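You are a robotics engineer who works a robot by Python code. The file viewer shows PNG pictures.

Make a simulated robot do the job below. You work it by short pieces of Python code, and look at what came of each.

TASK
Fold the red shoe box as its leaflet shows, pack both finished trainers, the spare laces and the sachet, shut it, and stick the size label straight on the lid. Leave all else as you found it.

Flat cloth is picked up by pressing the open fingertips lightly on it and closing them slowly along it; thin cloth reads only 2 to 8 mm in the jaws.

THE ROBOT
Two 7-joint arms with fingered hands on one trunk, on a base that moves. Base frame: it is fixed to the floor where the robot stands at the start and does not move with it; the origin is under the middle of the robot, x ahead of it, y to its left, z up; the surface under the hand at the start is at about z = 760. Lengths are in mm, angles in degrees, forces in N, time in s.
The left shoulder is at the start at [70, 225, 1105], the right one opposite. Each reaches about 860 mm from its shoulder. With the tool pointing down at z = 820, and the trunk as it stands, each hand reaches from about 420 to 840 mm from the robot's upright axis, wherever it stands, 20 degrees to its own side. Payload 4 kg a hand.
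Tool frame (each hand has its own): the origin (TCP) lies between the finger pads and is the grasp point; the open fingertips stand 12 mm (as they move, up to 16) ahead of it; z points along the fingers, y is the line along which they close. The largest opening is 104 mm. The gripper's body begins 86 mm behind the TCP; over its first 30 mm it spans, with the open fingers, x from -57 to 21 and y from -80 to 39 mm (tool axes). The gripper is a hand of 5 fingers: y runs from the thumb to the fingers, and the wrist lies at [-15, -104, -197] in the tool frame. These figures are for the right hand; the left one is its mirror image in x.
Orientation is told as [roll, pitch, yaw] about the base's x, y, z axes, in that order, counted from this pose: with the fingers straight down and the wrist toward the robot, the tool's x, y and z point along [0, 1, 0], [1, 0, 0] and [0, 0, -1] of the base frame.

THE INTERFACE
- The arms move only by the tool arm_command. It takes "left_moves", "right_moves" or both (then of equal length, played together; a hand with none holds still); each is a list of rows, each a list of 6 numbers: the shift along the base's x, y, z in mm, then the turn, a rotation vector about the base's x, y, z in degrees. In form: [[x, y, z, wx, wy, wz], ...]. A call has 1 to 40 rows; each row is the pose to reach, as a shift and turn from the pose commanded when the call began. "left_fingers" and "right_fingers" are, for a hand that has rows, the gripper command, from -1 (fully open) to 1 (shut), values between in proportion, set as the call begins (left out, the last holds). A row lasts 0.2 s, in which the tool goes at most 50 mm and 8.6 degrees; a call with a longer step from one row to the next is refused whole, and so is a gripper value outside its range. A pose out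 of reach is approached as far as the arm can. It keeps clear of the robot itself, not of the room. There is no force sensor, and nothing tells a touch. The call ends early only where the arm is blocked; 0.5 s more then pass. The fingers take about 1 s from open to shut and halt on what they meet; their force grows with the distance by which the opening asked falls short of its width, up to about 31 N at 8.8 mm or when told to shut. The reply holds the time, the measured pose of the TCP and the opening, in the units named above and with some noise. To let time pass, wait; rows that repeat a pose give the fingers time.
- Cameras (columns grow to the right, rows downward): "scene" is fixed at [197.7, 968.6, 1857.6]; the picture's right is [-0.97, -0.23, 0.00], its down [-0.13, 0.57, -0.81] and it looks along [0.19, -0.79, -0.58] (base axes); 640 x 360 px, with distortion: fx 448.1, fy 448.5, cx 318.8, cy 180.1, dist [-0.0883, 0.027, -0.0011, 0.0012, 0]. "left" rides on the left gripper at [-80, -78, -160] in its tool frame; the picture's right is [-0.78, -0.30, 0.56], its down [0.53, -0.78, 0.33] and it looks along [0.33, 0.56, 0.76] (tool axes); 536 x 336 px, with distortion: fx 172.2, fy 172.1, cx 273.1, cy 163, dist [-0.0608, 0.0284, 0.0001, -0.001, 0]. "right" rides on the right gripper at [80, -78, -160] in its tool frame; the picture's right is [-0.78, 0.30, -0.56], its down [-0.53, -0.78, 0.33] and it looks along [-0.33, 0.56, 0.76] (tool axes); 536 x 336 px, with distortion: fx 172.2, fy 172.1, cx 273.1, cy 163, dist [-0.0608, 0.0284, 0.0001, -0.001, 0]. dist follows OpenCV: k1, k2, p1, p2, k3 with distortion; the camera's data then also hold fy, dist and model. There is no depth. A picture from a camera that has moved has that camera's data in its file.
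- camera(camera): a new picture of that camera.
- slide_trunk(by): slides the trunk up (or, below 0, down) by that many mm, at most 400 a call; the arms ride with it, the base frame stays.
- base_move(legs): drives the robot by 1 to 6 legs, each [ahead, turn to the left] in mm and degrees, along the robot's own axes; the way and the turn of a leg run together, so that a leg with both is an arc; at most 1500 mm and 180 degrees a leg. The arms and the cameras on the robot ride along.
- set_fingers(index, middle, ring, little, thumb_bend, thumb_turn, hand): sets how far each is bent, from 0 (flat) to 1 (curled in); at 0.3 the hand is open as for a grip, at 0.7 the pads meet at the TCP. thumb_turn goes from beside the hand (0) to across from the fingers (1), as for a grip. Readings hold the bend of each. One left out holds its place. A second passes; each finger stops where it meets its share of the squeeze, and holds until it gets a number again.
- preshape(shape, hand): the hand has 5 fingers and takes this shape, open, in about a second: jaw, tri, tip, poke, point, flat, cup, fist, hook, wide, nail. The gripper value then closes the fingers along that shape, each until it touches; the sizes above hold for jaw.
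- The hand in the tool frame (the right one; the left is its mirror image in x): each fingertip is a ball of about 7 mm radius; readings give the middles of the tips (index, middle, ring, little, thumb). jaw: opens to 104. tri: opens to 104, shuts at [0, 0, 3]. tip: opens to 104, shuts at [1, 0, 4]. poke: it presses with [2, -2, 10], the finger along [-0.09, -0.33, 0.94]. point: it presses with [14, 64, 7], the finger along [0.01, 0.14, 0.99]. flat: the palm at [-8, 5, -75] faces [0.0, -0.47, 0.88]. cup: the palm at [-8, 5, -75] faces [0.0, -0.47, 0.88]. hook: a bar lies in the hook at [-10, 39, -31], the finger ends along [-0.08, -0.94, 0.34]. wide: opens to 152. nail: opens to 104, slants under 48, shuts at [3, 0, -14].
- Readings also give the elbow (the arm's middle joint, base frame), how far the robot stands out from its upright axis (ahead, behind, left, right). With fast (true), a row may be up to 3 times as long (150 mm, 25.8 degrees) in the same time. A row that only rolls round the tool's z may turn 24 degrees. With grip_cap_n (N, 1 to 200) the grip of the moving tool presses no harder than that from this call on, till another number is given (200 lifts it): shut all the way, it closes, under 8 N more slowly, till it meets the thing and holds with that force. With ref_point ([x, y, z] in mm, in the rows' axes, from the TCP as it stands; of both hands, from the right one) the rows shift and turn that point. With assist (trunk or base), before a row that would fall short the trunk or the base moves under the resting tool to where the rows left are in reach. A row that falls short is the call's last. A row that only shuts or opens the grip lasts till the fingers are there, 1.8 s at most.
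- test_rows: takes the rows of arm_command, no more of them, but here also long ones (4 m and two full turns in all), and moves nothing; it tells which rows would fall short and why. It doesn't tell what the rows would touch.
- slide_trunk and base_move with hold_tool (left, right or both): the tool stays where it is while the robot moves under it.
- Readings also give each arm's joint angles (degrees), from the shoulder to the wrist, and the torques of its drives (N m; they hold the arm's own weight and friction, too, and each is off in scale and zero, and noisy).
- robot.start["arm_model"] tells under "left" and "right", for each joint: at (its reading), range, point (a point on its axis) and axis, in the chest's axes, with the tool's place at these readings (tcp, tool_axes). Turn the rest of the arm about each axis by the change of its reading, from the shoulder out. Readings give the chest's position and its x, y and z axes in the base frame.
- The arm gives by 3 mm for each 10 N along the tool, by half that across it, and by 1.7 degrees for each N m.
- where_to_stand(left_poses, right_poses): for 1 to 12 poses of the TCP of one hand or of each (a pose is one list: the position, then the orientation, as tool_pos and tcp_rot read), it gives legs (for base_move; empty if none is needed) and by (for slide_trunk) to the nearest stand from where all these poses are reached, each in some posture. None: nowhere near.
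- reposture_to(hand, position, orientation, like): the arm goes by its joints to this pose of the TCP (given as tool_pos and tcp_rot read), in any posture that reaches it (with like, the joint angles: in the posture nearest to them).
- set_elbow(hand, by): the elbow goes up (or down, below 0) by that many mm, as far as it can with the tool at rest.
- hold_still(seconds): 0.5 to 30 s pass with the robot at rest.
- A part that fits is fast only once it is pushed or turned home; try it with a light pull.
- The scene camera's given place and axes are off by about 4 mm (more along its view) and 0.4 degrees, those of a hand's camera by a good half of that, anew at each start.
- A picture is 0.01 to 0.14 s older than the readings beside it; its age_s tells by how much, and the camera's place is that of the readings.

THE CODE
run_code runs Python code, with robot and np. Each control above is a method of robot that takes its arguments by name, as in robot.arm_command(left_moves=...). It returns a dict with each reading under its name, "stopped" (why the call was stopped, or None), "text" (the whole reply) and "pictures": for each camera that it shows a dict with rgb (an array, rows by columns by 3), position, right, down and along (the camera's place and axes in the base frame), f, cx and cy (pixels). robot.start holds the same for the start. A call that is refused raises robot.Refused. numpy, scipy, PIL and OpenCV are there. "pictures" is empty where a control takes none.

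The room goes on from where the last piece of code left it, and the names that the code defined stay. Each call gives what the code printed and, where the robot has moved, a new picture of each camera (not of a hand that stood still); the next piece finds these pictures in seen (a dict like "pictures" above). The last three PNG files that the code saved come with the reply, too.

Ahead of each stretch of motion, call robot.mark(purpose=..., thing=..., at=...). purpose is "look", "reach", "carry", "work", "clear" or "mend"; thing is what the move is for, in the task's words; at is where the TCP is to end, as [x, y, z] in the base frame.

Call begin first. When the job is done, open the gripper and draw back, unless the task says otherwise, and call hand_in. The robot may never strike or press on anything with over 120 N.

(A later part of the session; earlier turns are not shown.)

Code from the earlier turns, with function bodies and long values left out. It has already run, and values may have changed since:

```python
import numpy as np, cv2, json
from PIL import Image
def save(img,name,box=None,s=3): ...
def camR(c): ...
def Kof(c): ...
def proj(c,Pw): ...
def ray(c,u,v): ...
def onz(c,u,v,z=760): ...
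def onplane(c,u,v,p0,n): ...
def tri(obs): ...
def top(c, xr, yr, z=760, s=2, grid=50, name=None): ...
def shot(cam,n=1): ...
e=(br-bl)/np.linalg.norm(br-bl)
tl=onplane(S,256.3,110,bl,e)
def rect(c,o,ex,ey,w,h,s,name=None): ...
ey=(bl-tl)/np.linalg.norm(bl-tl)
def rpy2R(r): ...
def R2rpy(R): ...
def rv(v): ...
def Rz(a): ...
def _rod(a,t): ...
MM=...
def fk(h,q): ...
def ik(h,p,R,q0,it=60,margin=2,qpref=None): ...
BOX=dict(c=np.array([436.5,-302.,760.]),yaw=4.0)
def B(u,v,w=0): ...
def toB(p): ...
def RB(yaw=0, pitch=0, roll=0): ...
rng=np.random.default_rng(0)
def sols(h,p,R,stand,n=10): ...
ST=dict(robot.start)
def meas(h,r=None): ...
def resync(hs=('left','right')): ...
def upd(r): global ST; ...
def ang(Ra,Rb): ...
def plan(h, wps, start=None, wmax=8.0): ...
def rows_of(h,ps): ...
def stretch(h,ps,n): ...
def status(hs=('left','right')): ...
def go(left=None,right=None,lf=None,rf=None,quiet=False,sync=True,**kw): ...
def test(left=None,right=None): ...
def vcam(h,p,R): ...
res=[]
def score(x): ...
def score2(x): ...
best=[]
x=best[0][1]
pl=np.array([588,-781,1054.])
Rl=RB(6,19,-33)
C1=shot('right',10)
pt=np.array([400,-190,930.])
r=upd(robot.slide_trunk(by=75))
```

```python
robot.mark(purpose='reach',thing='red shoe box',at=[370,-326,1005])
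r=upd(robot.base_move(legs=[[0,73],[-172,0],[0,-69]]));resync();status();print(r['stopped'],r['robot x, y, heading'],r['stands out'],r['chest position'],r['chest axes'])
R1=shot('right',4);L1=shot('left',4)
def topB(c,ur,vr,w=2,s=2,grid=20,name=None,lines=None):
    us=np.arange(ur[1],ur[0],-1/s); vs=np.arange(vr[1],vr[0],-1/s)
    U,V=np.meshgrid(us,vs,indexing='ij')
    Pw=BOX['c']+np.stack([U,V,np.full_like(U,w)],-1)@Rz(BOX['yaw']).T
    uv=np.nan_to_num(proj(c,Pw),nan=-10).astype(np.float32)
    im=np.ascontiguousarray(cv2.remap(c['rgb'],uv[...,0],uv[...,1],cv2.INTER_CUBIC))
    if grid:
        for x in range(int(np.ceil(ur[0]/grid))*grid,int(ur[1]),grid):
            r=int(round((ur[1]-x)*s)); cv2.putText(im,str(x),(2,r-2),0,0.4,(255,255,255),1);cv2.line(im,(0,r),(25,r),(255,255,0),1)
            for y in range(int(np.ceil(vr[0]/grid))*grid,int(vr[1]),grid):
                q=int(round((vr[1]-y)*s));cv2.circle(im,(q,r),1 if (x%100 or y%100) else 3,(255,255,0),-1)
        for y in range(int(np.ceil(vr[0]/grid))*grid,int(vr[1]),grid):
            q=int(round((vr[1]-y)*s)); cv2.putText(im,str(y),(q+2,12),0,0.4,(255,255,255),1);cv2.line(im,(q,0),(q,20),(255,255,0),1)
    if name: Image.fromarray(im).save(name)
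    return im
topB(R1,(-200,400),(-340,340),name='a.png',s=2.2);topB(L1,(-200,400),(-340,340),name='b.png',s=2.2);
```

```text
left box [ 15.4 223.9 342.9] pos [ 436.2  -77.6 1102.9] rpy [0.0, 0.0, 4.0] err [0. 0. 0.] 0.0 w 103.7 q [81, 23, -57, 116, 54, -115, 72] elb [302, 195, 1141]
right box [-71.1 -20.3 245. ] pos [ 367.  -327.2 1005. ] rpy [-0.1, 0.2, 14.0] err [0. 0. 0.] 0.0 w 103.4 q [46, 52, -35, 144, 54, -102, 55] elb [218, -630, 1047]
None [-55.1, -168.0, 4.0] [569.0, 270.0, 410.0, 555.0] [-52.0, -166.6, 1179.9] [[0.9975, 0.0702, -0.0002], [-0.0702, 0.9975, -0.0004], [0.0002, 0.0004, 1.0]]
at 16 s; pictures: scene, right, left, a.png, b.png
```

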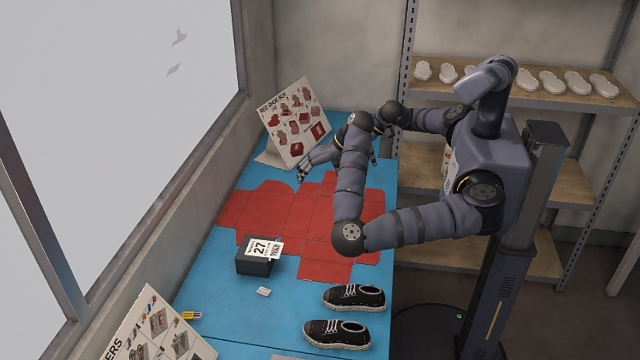

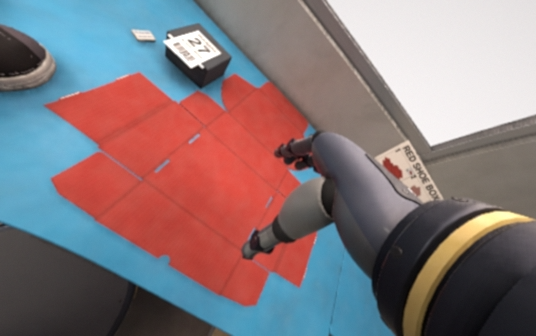

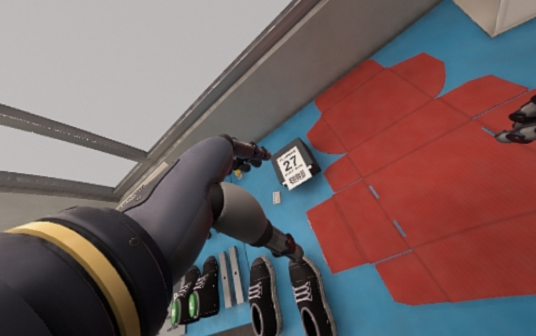

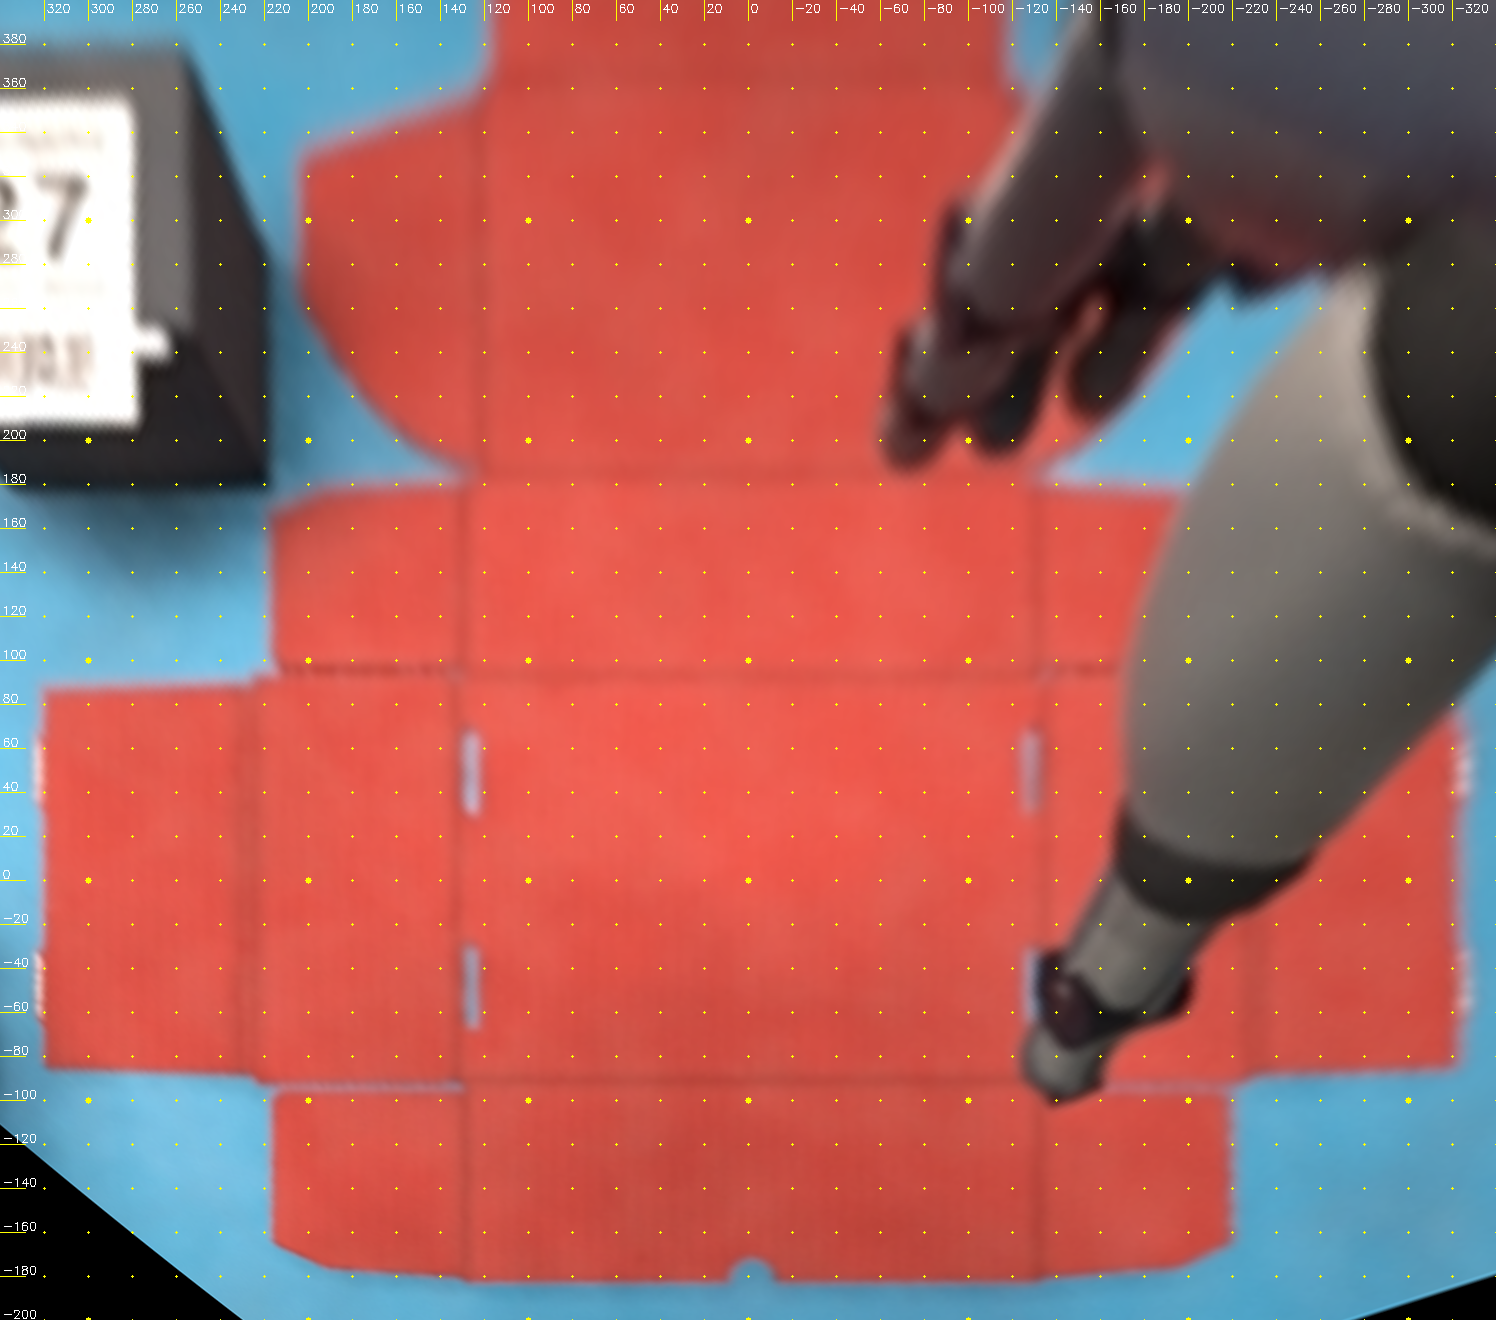

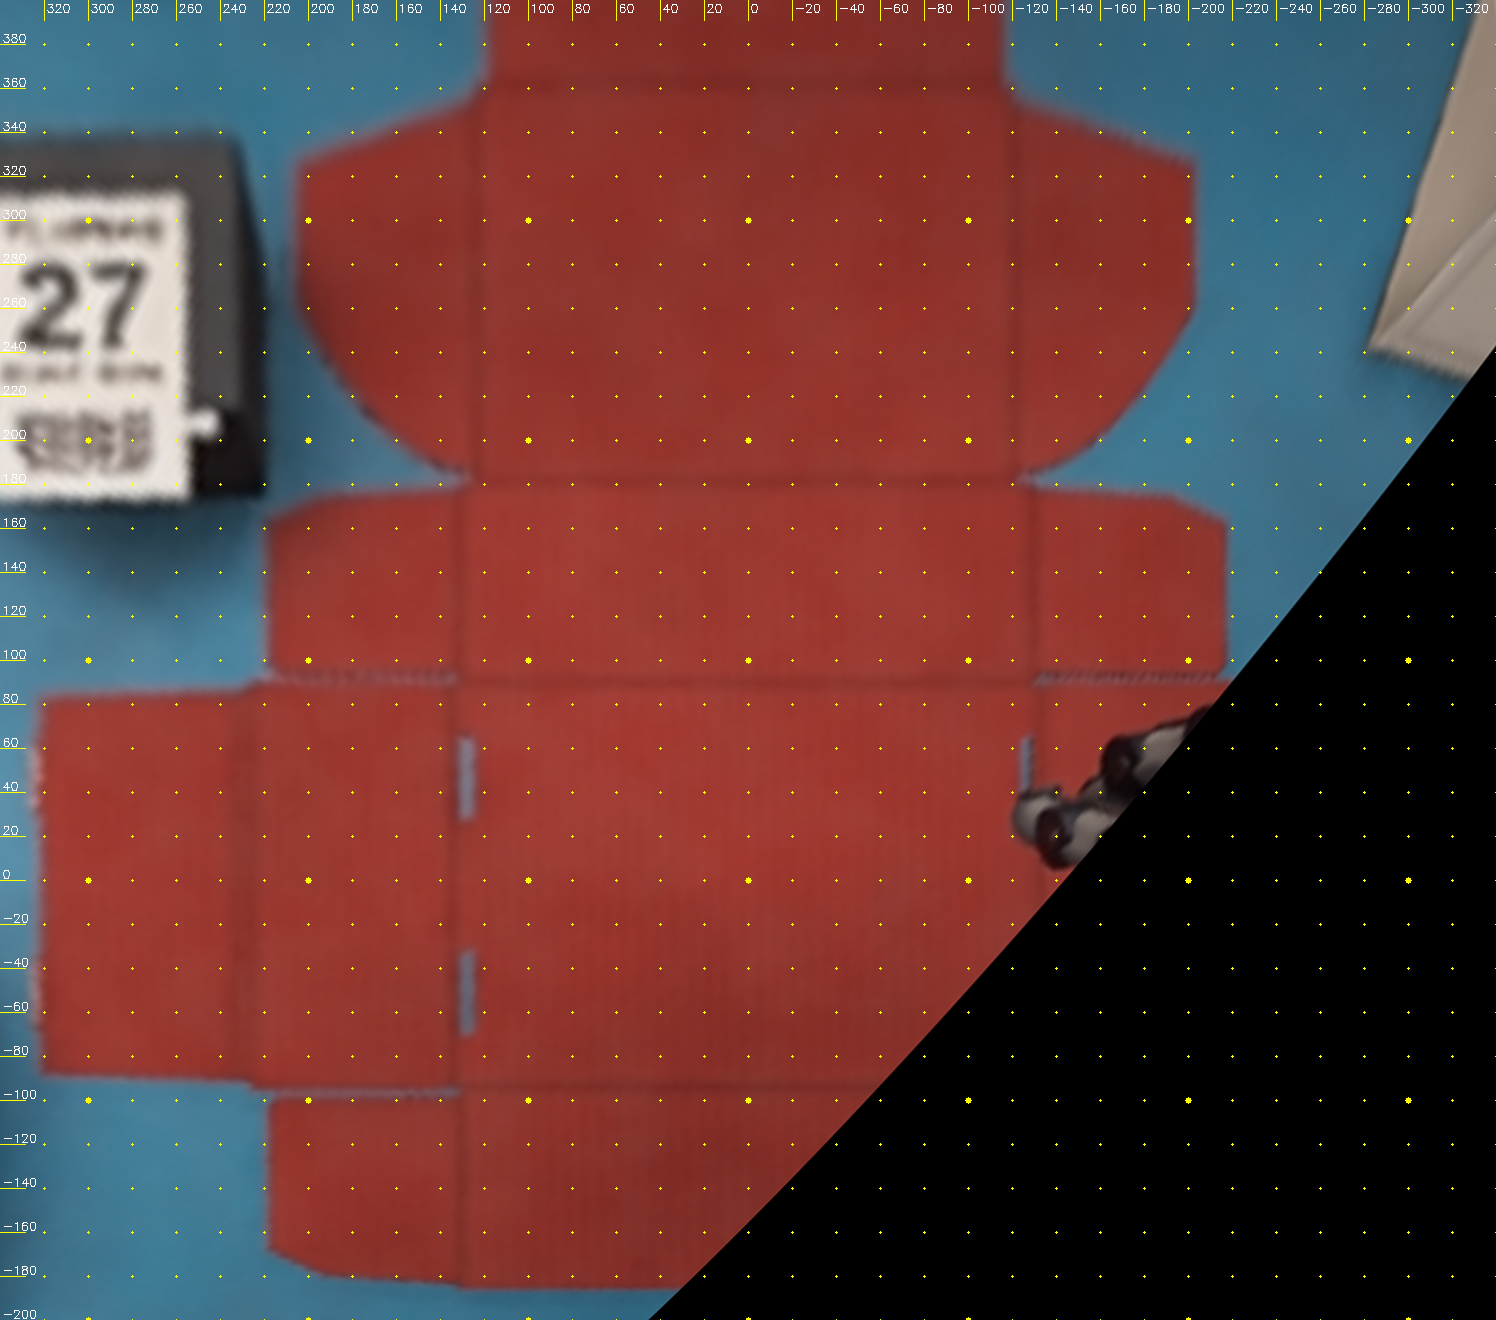

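```python
BOX['c']=B(-0.5,0,0)
robot.mark(purpose='reach',thing='front wall of the red shoe box',at=B(-172,-70,40).round().tolist())
r=upd(robot.preshape(shape='nail',hand='right'));print(r['right_fingertips'],r['right_bend'],r['right_gripper_width'])
pL=plan('left',[(B(15,65,40),RB(-60),45)]);pR=plan('right',[(B(-172,-70,45),RB(10),40)])
test(pL,pR);
```

```text
[[-0.5, 57.9, 1.5], [-8.8, -2.9, -44.4], [-25.0, -8.0, -52.7], [-36.2, -8.8, -55.5], [-0.3, -58.2, 2.2]] [0.31, 0.92, 0.93, 0.92, 0.3, 0.97] 98.4
right hand would fall short: row 1, 2, 3, 4, 5, 6, 7, 8 (row 1: joint 4 at its end (1 is at the shoulder); short by 27.0 mm and 0.0 degrees; the last pose is in reach with the trunk moved by 50.0 mm; with assist the robot looks for a place from which the rows are in reach)
left fingertips at the last pose, as now bent (base frame): [[474.0, -289.0, 797.0], [489.0, -280.0, 796.0], [503.0, -271.0, 800.0], [514.0, -260.0, 819.0], [414.0, -188.0, 798.0]]
right fingertips at the last pose, as now bent (base frame): [[325.0, -371.0, 803.0], [268.0, -394.0, 850.0], [267.0, -411.0, 857.0], [269.0, -422.0, 860.0], [211.0, -399.0, 803.0]]
at 17 s; pictures: scene, right
```

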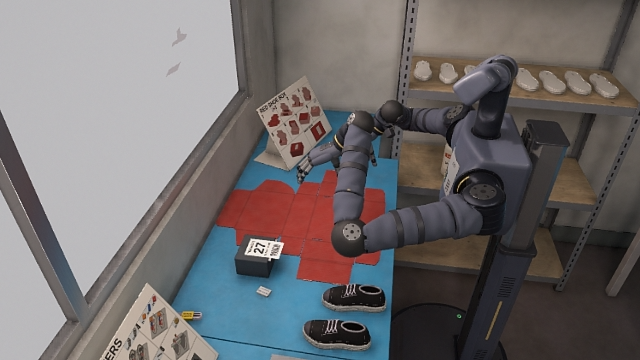

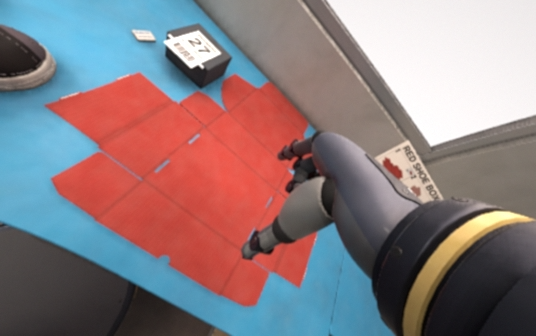

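```python
def G(w): return float(np.clip(1-w/52,-1,1))
def tips(h,box=True):
    p,R=meas(h);t=p+np.array(ST[h+'_fingertips'])@R.T
    return toB(t).round(1) if box else t.round(1)
pL=plan('left',[(B(15,65,30),RB(-60),45)]);pR=plan('right',[(B(-90,-85,150),RB(18,5),40),(B(-150,-95,60),RB(20,10),40),(B(-172,-95,25),RB(20,10),30)])
r=test(pL,pR)
if 'fall short' not in r['text']:
    go(pL,pR,rf=G(40));print(ST['right_fingertips'],ST['right_bend']);print(tips('right'),tips('left'))
    R2=shot('right',4);L2=shot('left',4)
    save(R2['rgb'],'a.png',(200,110,380,270),7);save(L2['rgb'],'b.png',None,3)
```

```text
right hand would fall short: row 1, 2, 3, 4, 5, 6, 7, 8 (row 1: joint 4 at its end (1 is at the shoulder); short by 35.0 mm and 3.0 degrees; another posture of the arm reaches the last pose; with assist the robot looks for a place from which the rows are in reach)
left fingertips at the last pose, as now bent (base frame): [[474.0, -289.0, 787.0], [489.0, -280.0, 786.0], [503.0, -271.0, 790.0], [514.0, -260.0, 809.0], [414.0, -188.0, 788.0]]
right fingertips at the last pose, as now bent (base frame): [[323.0, -386.0, 793.0], [264.0, -422.0, 829.0], [265.0, -439.0, 835.0], [268.0, -450.0, 838.0], [218.0, -433.0, 773.0]]
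at 17 s; pictures: scene
```

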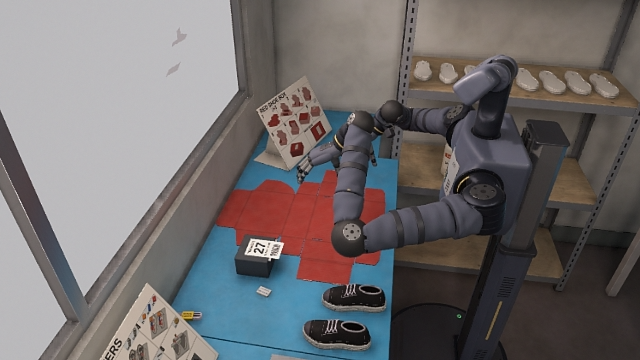

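```python
def chest():
    return np.array(ST['chest position']),np.array(ST['chest axes']).T
def wrist(h,p,R): return p+R@np.array([15 if h=='left' else -15,-104.4,-197.2])
def sdist(h,p,R):
    o,C=chest();return np.linalg.norm(wrist(h,p,R)-(o+C@MM[h]['pt'][1]))
def sim(h,ps,show=True):
    o,C=chest();q=np.array(ST[h+'_joint angles'],float);out=[]
    for p,R in ps:
        q,ep,er,pts=ik(h,C.T@(p-o),C.T@R,q,margin=0.5);out.append((round(sdist(h,p,R)),round(ep),q.round().astype(int).tolist(),(C@pts[3]+o).round().astype(int).tolist()))
    if show:
        for a in out[::max(1,len(out)//8)]+[out[-1]]: print(a)
    return out
print(sdist('right',*meas('right')),toB(chest()[0]+chest()[1]@MM['right']['pt'][1]),toB(chest()[0]+chest()[1]@MM['left']['pt'][1]))
pR=plan('right',[(B(-45,-65,180),RB(16,0),40),(B(-70,-95,90),RB(20,5),40),(B(-172,-95,25),RB(20,10),30)])
print([round(sdist('right',*a)) for a in pR]);sim('right',pR)
r=test(pL,pR)
```

```text
238.34624573026568 [-407.35615696  -57.35711174  421.07053   ] [-408.00617198  392.65944874  421.11553   ]
[247, 259, 274, 273, 276, 286, 276, 269, 265, 264, 266]
(247, 0, [40, 57, -34, 142, 52, -94, 50], [186, -648, 1047])
(259, 0, [34, 61, -32, 140, 51, -86, 45], [162, -663, 1052])
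(274, 0, [29, 65, -32, 137, 50, -78, 41], [143, -674, 1058])
(273, 0, [20, 70, -31, 137, 46, -67, 41], [115, -688, 1070])
(276, 0, [12, 74, -31, 136, 40, -56, 42], [94, -698, 1085])
(286, 0, [4, 77, -32, 134, 33, -47, 44], [80, -704, 1097])
(276, 0, [-3, 80, -31, 136, 24, -43, 52], [70, -709, 1111])
(269, 0, [-10, 82, -31, 138, 13, -40, 60], [64, -712, 1122])
(265, 0, [-17, 83, -30, 138, 0, -38, 70], [59, -713, 1131])
(264, 0, [-24, 84, -30, 139, -12, -37, 79], [55, -714, 1135])
(266, 0, [-30, 84, -31, 138, -24, -38, 87], [50, -715, 1135])
(266, 0, [-30, 84, -31, 138, -24, -38, 87], [50, -715, 1135])
every row is in reach
left fingertips at the last pose, as now bent (base frame): [[474.0, -289.0, 787.0], [489.0, -280.0, 786.0], [503.0, -271.0, 790.0], [514.0, -260.0, 809.0], [414.0, -188.0, 788.0]]
right fingertips at the last pose, as now bent (base frame): [[323.0, -386.0, 793.0], [264.0, -422.0, 829.0], [265.0, -439.0, 835.0], [268.0, -450.0, 838.0], [218.0, -433.0, 773.0]]
at 17 s; pictures: scene
```

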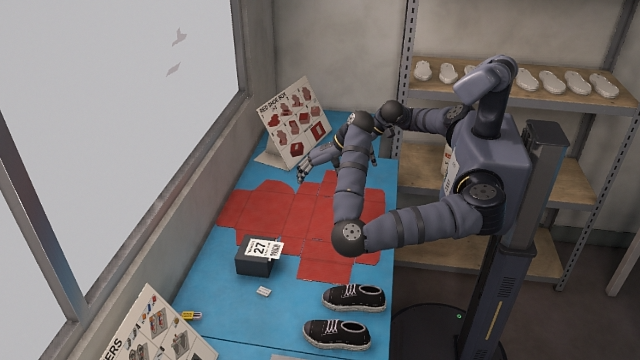

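```python
robot.mark(purpose='reach',thing='front wall of the red shoe box',at=B(-172,-95,25).round().tolist())
go(pL,pR,rf=G(40));print(ST['right_fingertips'],ST['right_bend'],ST['stands out']);print(tips('right'),tips('left'))
R2=shot('right',4);L2=shot('left',4)
save(R2['rgb'],'a.png',(200,110,380,270),7);save(L2['rgb'],'b.png',None,3)
```

```text
left box [14.2 64.7 26.6] pos [ 445.7 -236.5  786.6] rpy [0.0, 0.1, -56.1] err [-0.8 -0.3 -3.4] 0.1 w 103.7 q [59, 14, -85, 88, 50, -51, 18] elb [281, 142, 1018]
right box [-174.   -95.    26.5] pos [ 269.  -408.9  786.5] rpy [0.0, -10.2, 24.0] err [-2.   0.   1.5] 0.2 w 40.9 q [-27, 86, -35, 139, -27, -38, 90] elb [55, -714, 1140]
[[1.8, 26.2, -14.4], [-8.8, -3.5, -46.9], [-24.9, -6.9, -55.4], [-36.8, -8.2, -61.8], [1.2, -28.8, -15.6]] [0.64, 0.93, 0.95, 0.96, 0.42, 1.0] [566.0, 270.0, 349.0, 624.0]
[[-152.8  -85.3   45.3]
 [-182.1 -107.2   72. ]
 [-181.1 -124.    79.8]
 [-179.3 -136.    85.9]
 [-203.7 -104.5   36.8]] [[ 37.7  11.7  22.4]
 [ 53.3  19.   22.2]
 [ 68.3  26.7  27.1]
 [ 80.   36.7  46.3]
 [-14.  115.7  24.9]]
at 19 s; pictures: scene, right, left, a.png, b.png
```

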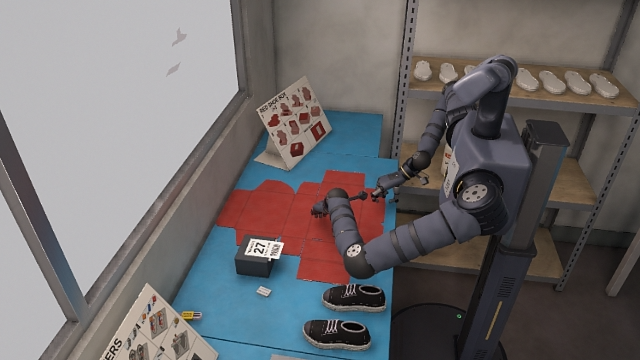

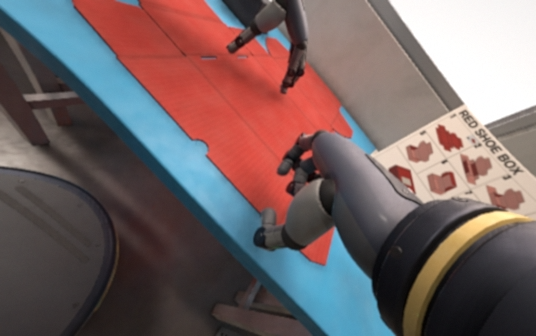

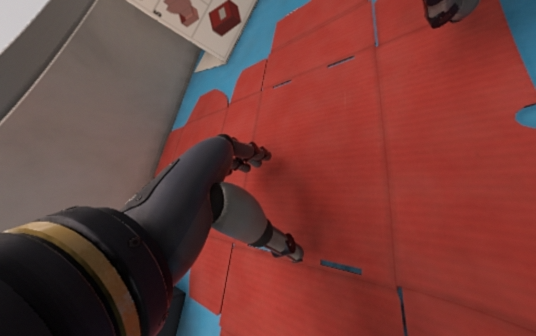

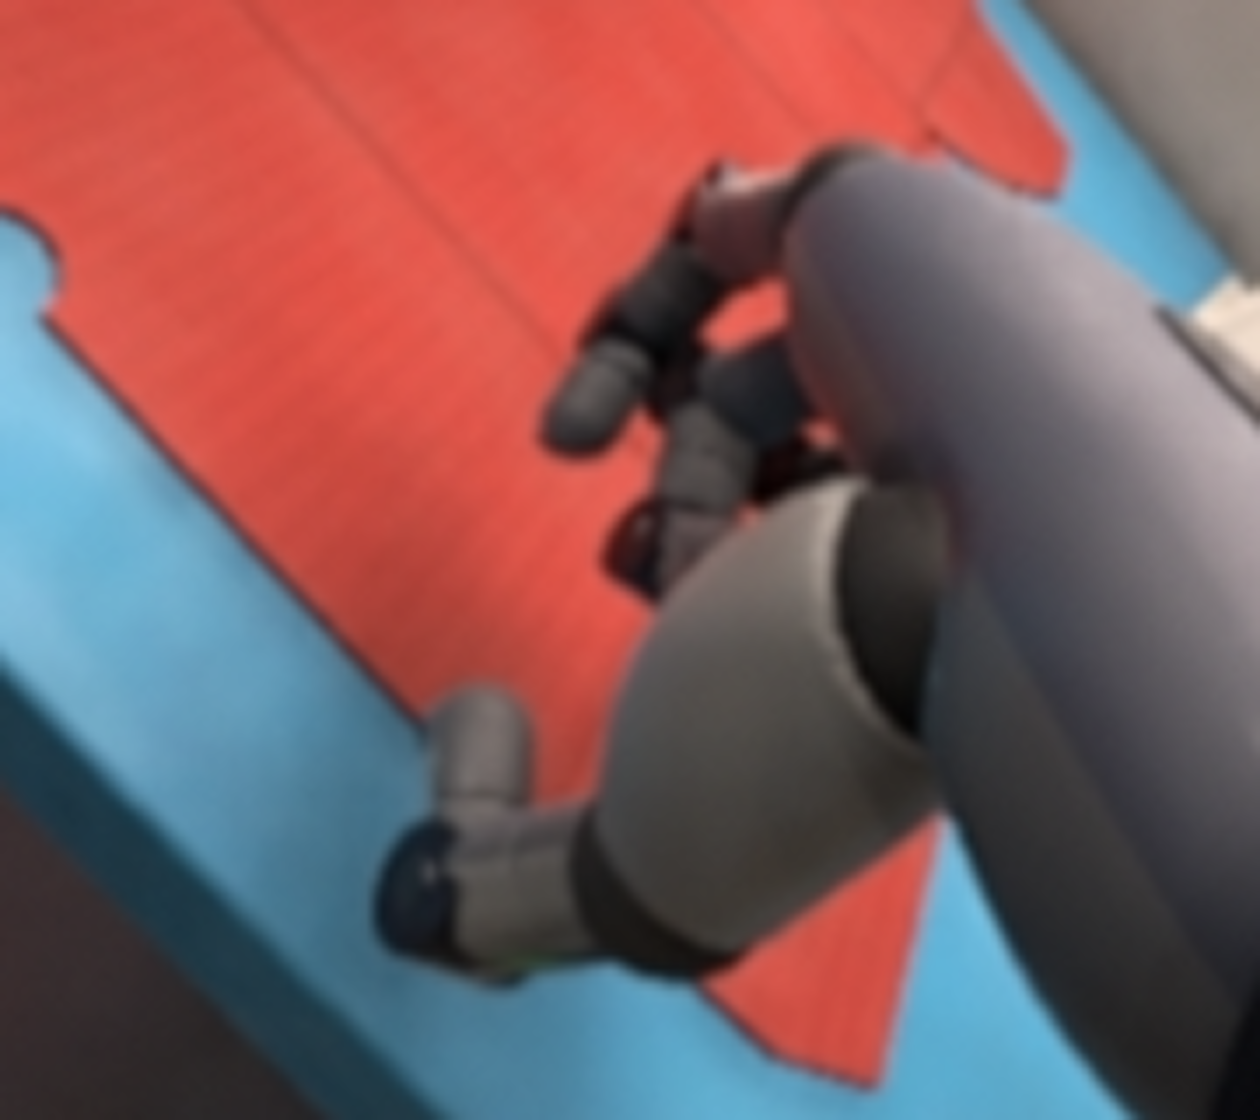

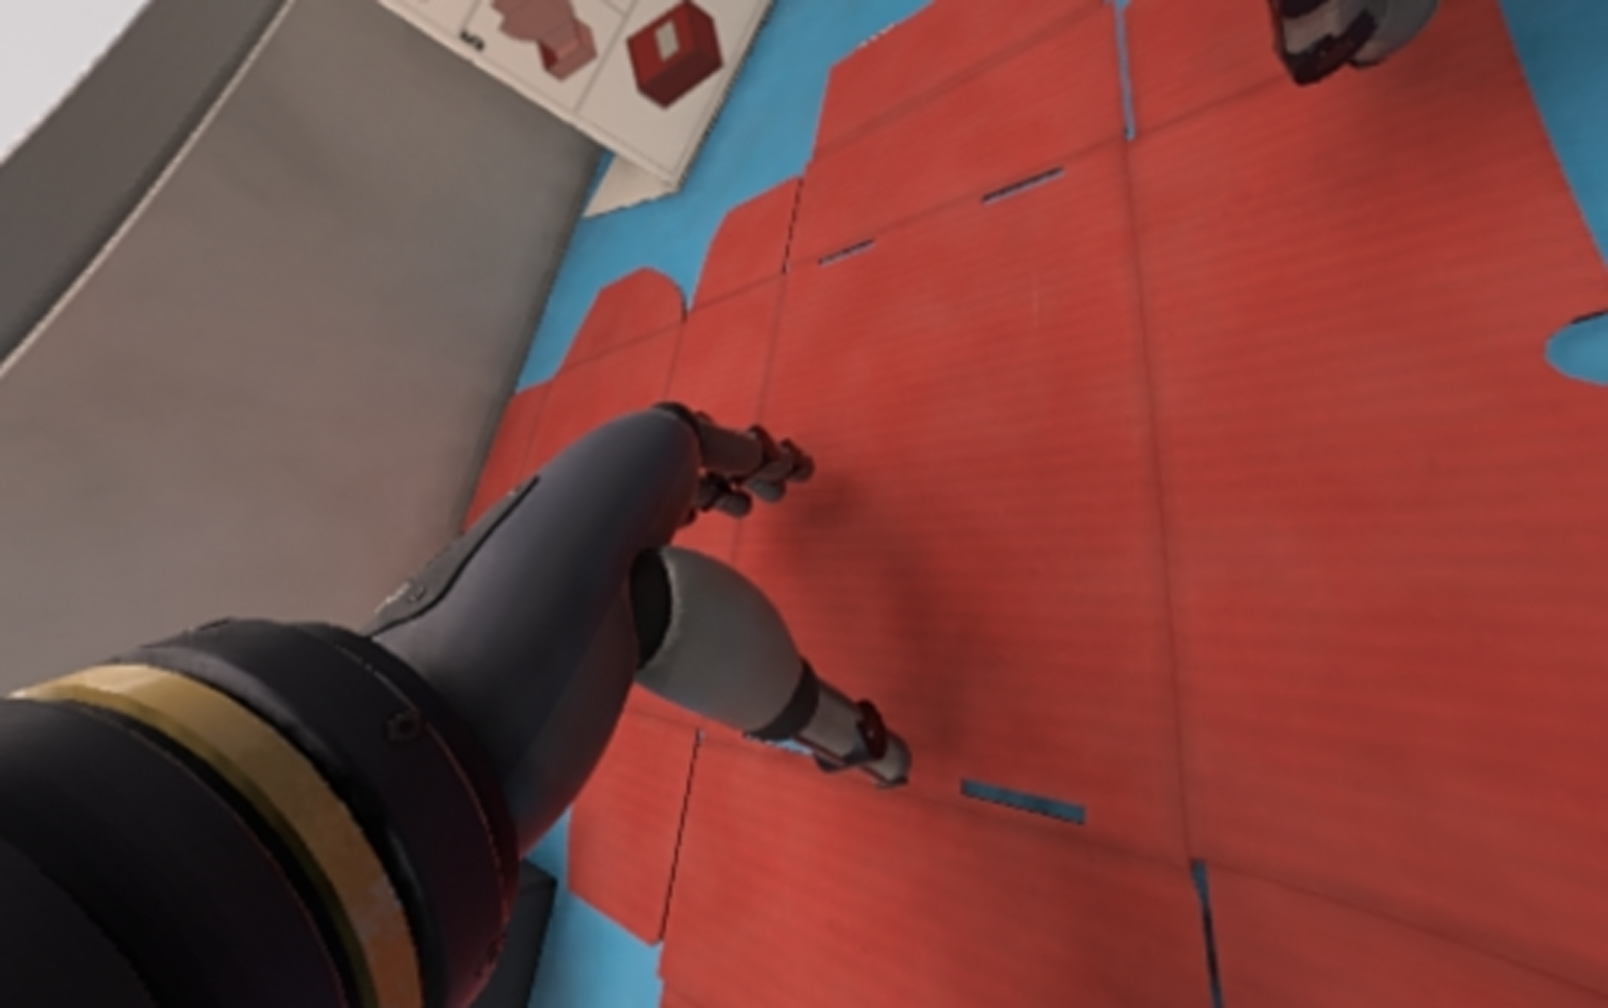

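```python
def read():
    r=robot.camera(camera='scene');upd(r);return r
r=read();print([k for k in r.keys()]);status()
ct=vcam('right',np.zeros(3),np.eye(3))
print(proj(ct,np.array(ST['right_fingertips'])))
for n,(a,b) in dict(tip=(480,730),ip=(450,890),mcp=(620,880),itip=(585,415),idip=(625,335),ipip=(720,210),imcp=(860,200)).items():
    print(n,onplane(ct,200+a/7-.5,110+b/7-.5,(1.2,0,0),(1,0,0)).round(1))
print('open');
for n,(a,b) in dict(tip=(745,755),ip=(780,725),mcp=(860,680),itip=(838,458),idip=(875,445),ipip=(945,425)).items():
    print(n,onplane(ct,a/3-.5,b/3-.5,(0 if n[0]!='i' or n=='ip' else 6,0,0),(1,0,0)).round(1))
S2=shot('scene',6);save(S2['rgb'],'a.png',(350,150,440,220),12)
topB(R2,(-240,-100),(-160,40),s=6,grid=10,name='b.png');
```

```text
['stopped', 'text', 'taken', 'pictures']
left box [14.2 64.7 26.6] pos [ 445.7 -236.5  786.6] rpy [0.0, 0.1, -56.1] err [-0.8 -0.3 -3.4] 0.1 w 103.7 q [59, 14, -85, 88, 50, -51, 18] elb [281, 142, 1018]
right box [-174.   -95.    26.5] pos [ 269.  -408.9  786.5] rpy [0.0, -10.2, 24.0] err [-2.   0.   1.5] 0.2 w 40.9 q [-27, 86, -35, 139, -27, -38, 90] elb [55, -714, 1140]
[[282.60396231 171.11987155]
 [303.90268239 192.62158522]
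 [322.31981136 202.4037442 ]
 [336.47943877 208.52058406]
 [268.43396109 217.23098539]]
tip [  1.2 -25.  -12.7]
ip [  1.2 -47.4 -18.7]
mcp [  1.2 -46.5 -52.9]
itip [  1.2  30.6 -12.6]
idip [  1.2  45.9 -17.1]
ipip [  1.2  65.  -35.1]
imcp [  1.2  46.  -68.9]
open
tip [  0.  -60.8   4.1]
ip [  0.  -51.  -11.6]
mcp [  0.  -38.7 -45.9]
itip [ 6.  61.6  4.4]
idip [  6.   53.8 -24.2]
ipip [  6.   40.6 -64.3]
at 19 s; pictures: a.png, b.png
```

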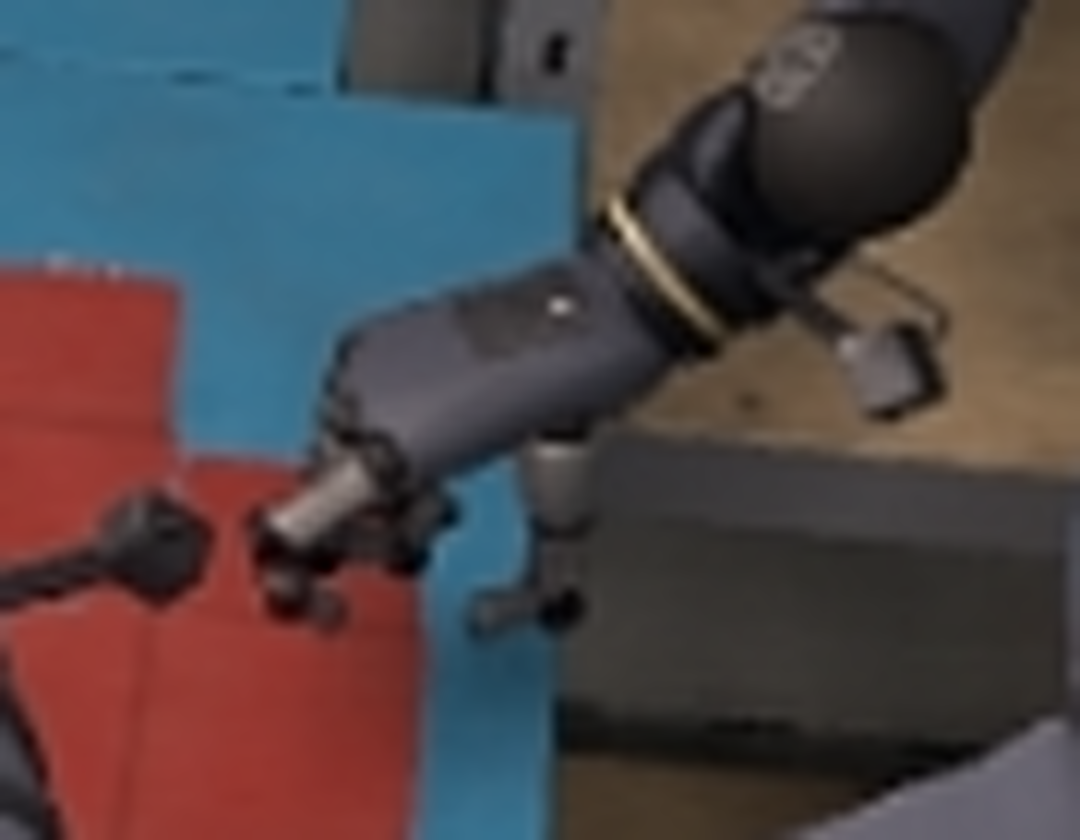

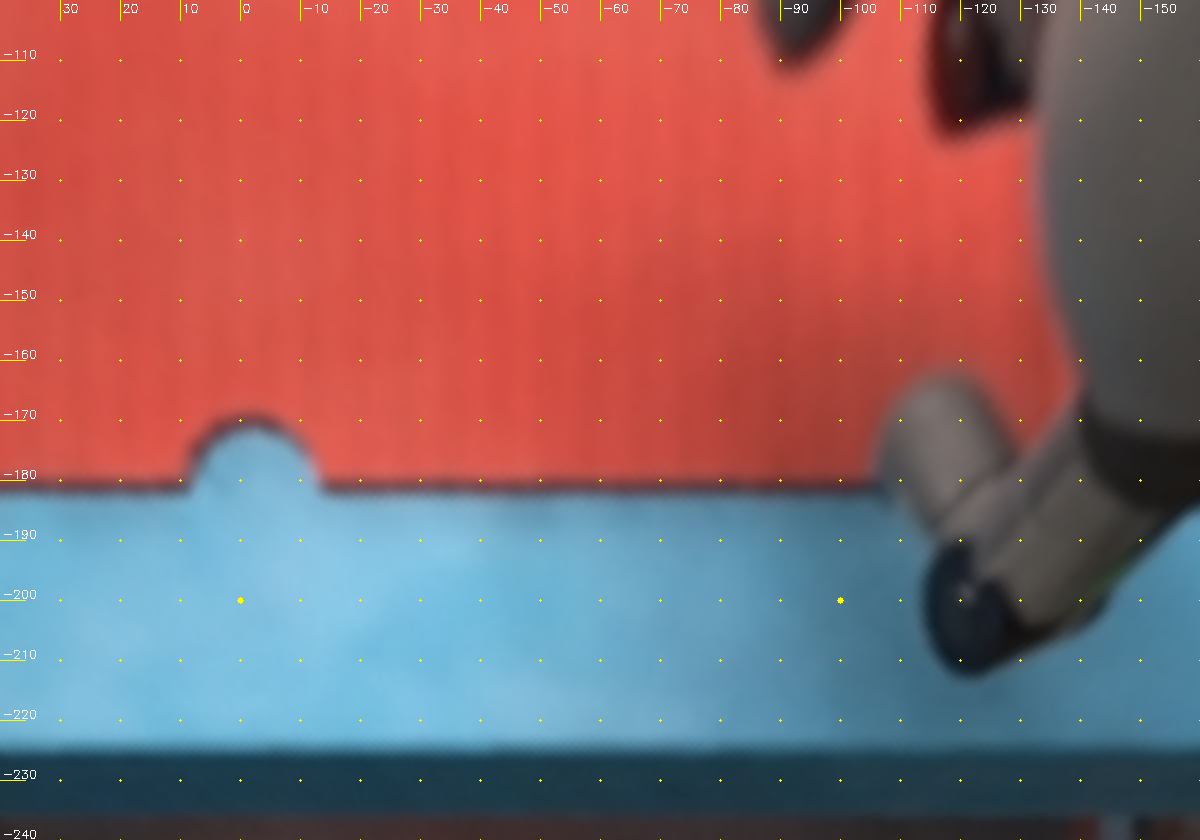

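```python
resync()
def at(tip,target,R): return np.asarray(target,float)-R@np.asarray(tip,float)
TH=np.array([1.2,-28.8,-15.6])
Rn=RB(15,2)
pL=plan('left',[(B(14,65,16),RB(-60,1.2),8),(B(14,65,10.5),RB(-60,1.2),3)])
pR=plan('right',[(at(TH,B(-197,-104,16),Rn),Rn,12),(at(TH,B(-197,-104,7.5),Rn),Rn,4)])
robot.mark(purpose='reach',thing='front wall of the red shoe box',at=pR[-1][0].round().tolist())
go(pL,pR);print(ST['right_fingertips'],ST['left_fingertips']);print(tips('right'),tips('left'));print(ST['left_joint torques'],ST['right_joint torques'])
R2=shot('right',4)
save(R2['rgb'],'a.png',(200,110,380,270),7)
```

```text
left box [14.  65.6 12.7] pos [ 445.4 -235.6  772.7] rpy [-0.1, -1.3, -55.6] err [0.  0.6 2.2] 0.4 w 103.8 q [58, 14, -86, 87, 48, -47, 19] elb [274, 145, 1011]
right box [-166.2  -97.4   -4.6] pos [ 277.  -410.8  755.4] rpy [0.1, -2.3, 18.9] err [2.2 0.2 2.5] 0.3 w 42.0 q [-18, 76, -38, 135, -4, -44, 70] elb [46, -706, 1091]
[[2.1, 27.1, -14.9], [-8.8, -3.5, -46.9], [-24.9, -6.9, -55.4], [-36.8, -8.2, -61.8], [1.2, -28.8, -15.6]] [[-6.1, 57.6, 4.1], [11.1, 59.1, 4.3], [27.9, 59.9, -0.6], [43.0, 57.0, -19.8], [0.2, -60.4, 1.6]]
[[-141.1  -88.6   11.4]
 [-169.1 -107.4   42.1]
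 [-168.6 -123.9   50.4]
 [-167.  -135.8   56.8]
 [-194.9 -103.8    9.8]] [[ 37.9  12.8   9.9]
 [ 53.5  20.2   9.7]
 [ 68.4  28.1  14.6]
 [ 79.7  38.6  33.7]
 [-16.4 117.8   9.7]]
[14.63, -2.69, 6.69, 2.67, -0.01, 0.8, -0.03] [-0.09, 7.41, 2.73, 3.5, 0.21, 0.47, -0.01]
at 21 s; pictures: scene, right, left, a.png
```

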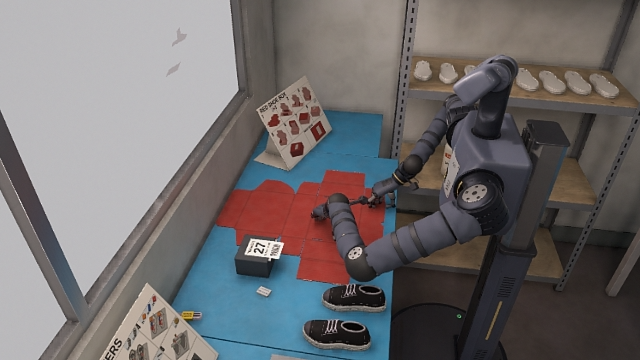

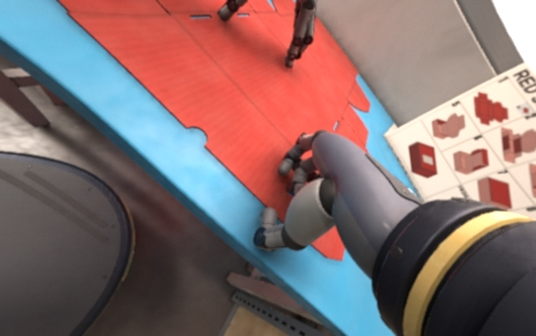

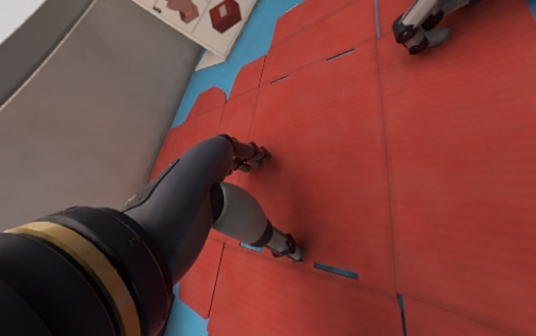

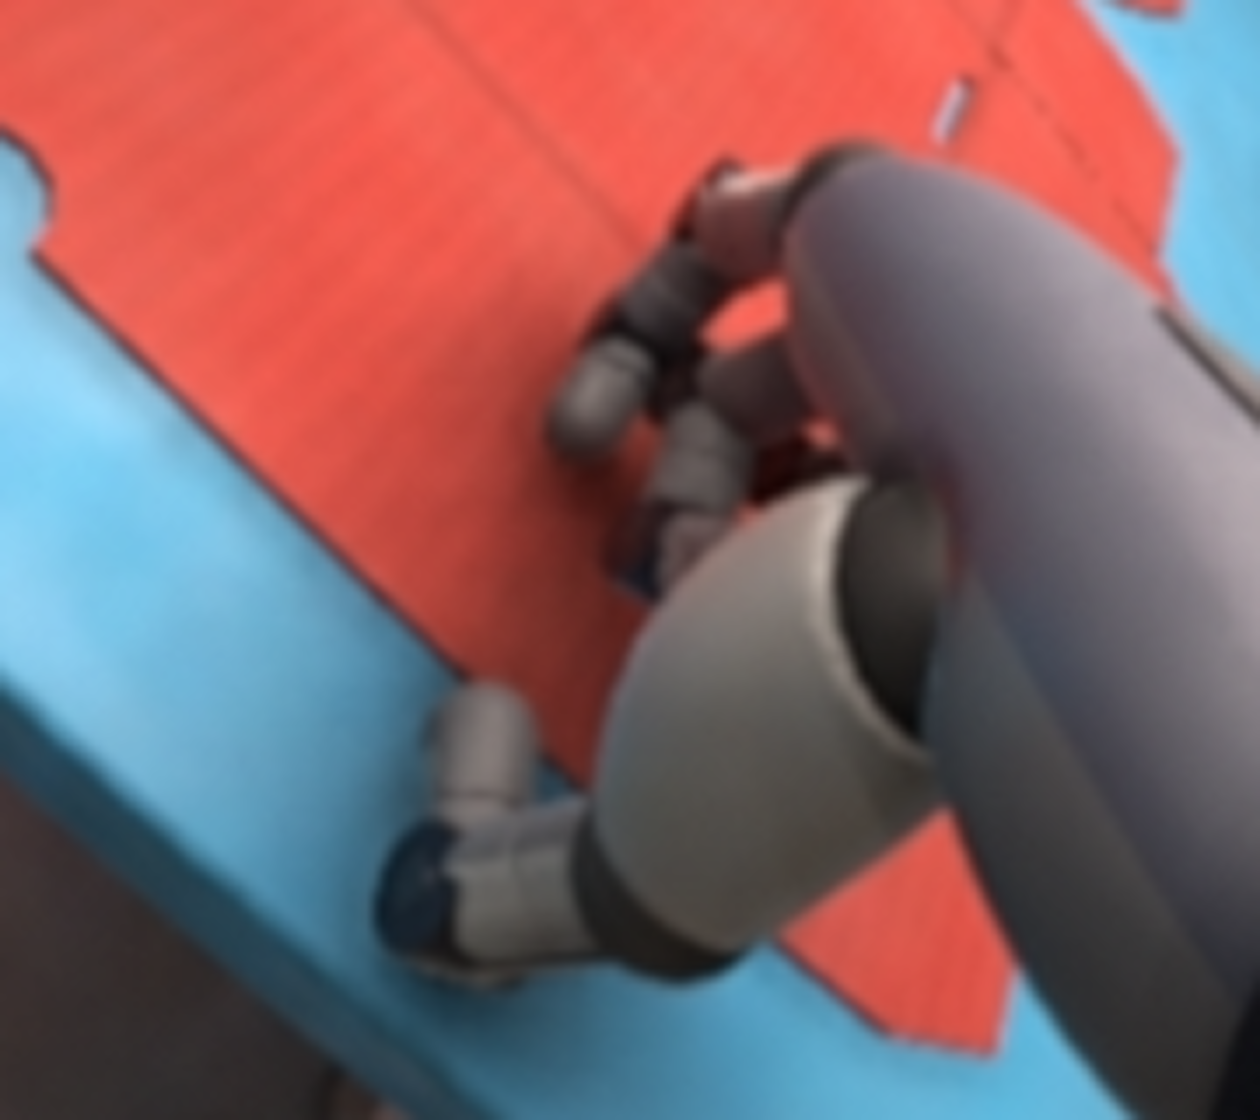

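```python
Rn=RB(15,5)
NT=np.array([4.5,0,-7.2])   # notch from the thumb tip's middle (u,v,w)
def frontpt(th,r=88.5,v=-104):
    t=np.radians(th);return B(-92-r*np.cos(t)-NT[0],v,0.5+r*np.sin(t)-NT[2])
pR=plan('right',[(at(TH,B(-196,-104,6.3),Rn),Rn,3),(at(TH,B(-185.5,-104,6.3),Rn),Rn,3)])
robot.mark(purpose='work',thing='front wall of the red shoe box',at=at(TH,frontpt(18),Rn).round().tolist())
go(right=pR);print(ST['right_fingertips']);print(tips('right'))
R2=shot('right',4);L2=shot('left',4)
save(R2['rgb'],'a.png',(200,110,380,270),7);save(L2['rgb'],'b.png',(376,0,536,140),7)
```

```text
right box [-156.1  -98.    -4.9] pos [ 287.1 -410.7  755.1] rpy [0.0, -4.9, 19.1] err [ 0.  -0.6  1.8] 0.1 w 40.5 q [-19, 76, -37, 134, -7, -42, 72] elb [41, -704, 1086]
[[1.0, 27.8, -12.8], [-8.8, -3.5, -46.9], [-24.9, -6.9, -55.4], [-36.8, -8.2, -61.8], [1.2, -28.8, -15.6]]
[[-130.7  -90.1   10.2]
 [-161.1 -108.5   41.5]
 [-160.8 -125.1   49.7]
 [-159.5 -137.    56. ]
 [-185.4 -104.7    8.2]]
at 22 s; pictures: scene, right, a.png, b.png
```

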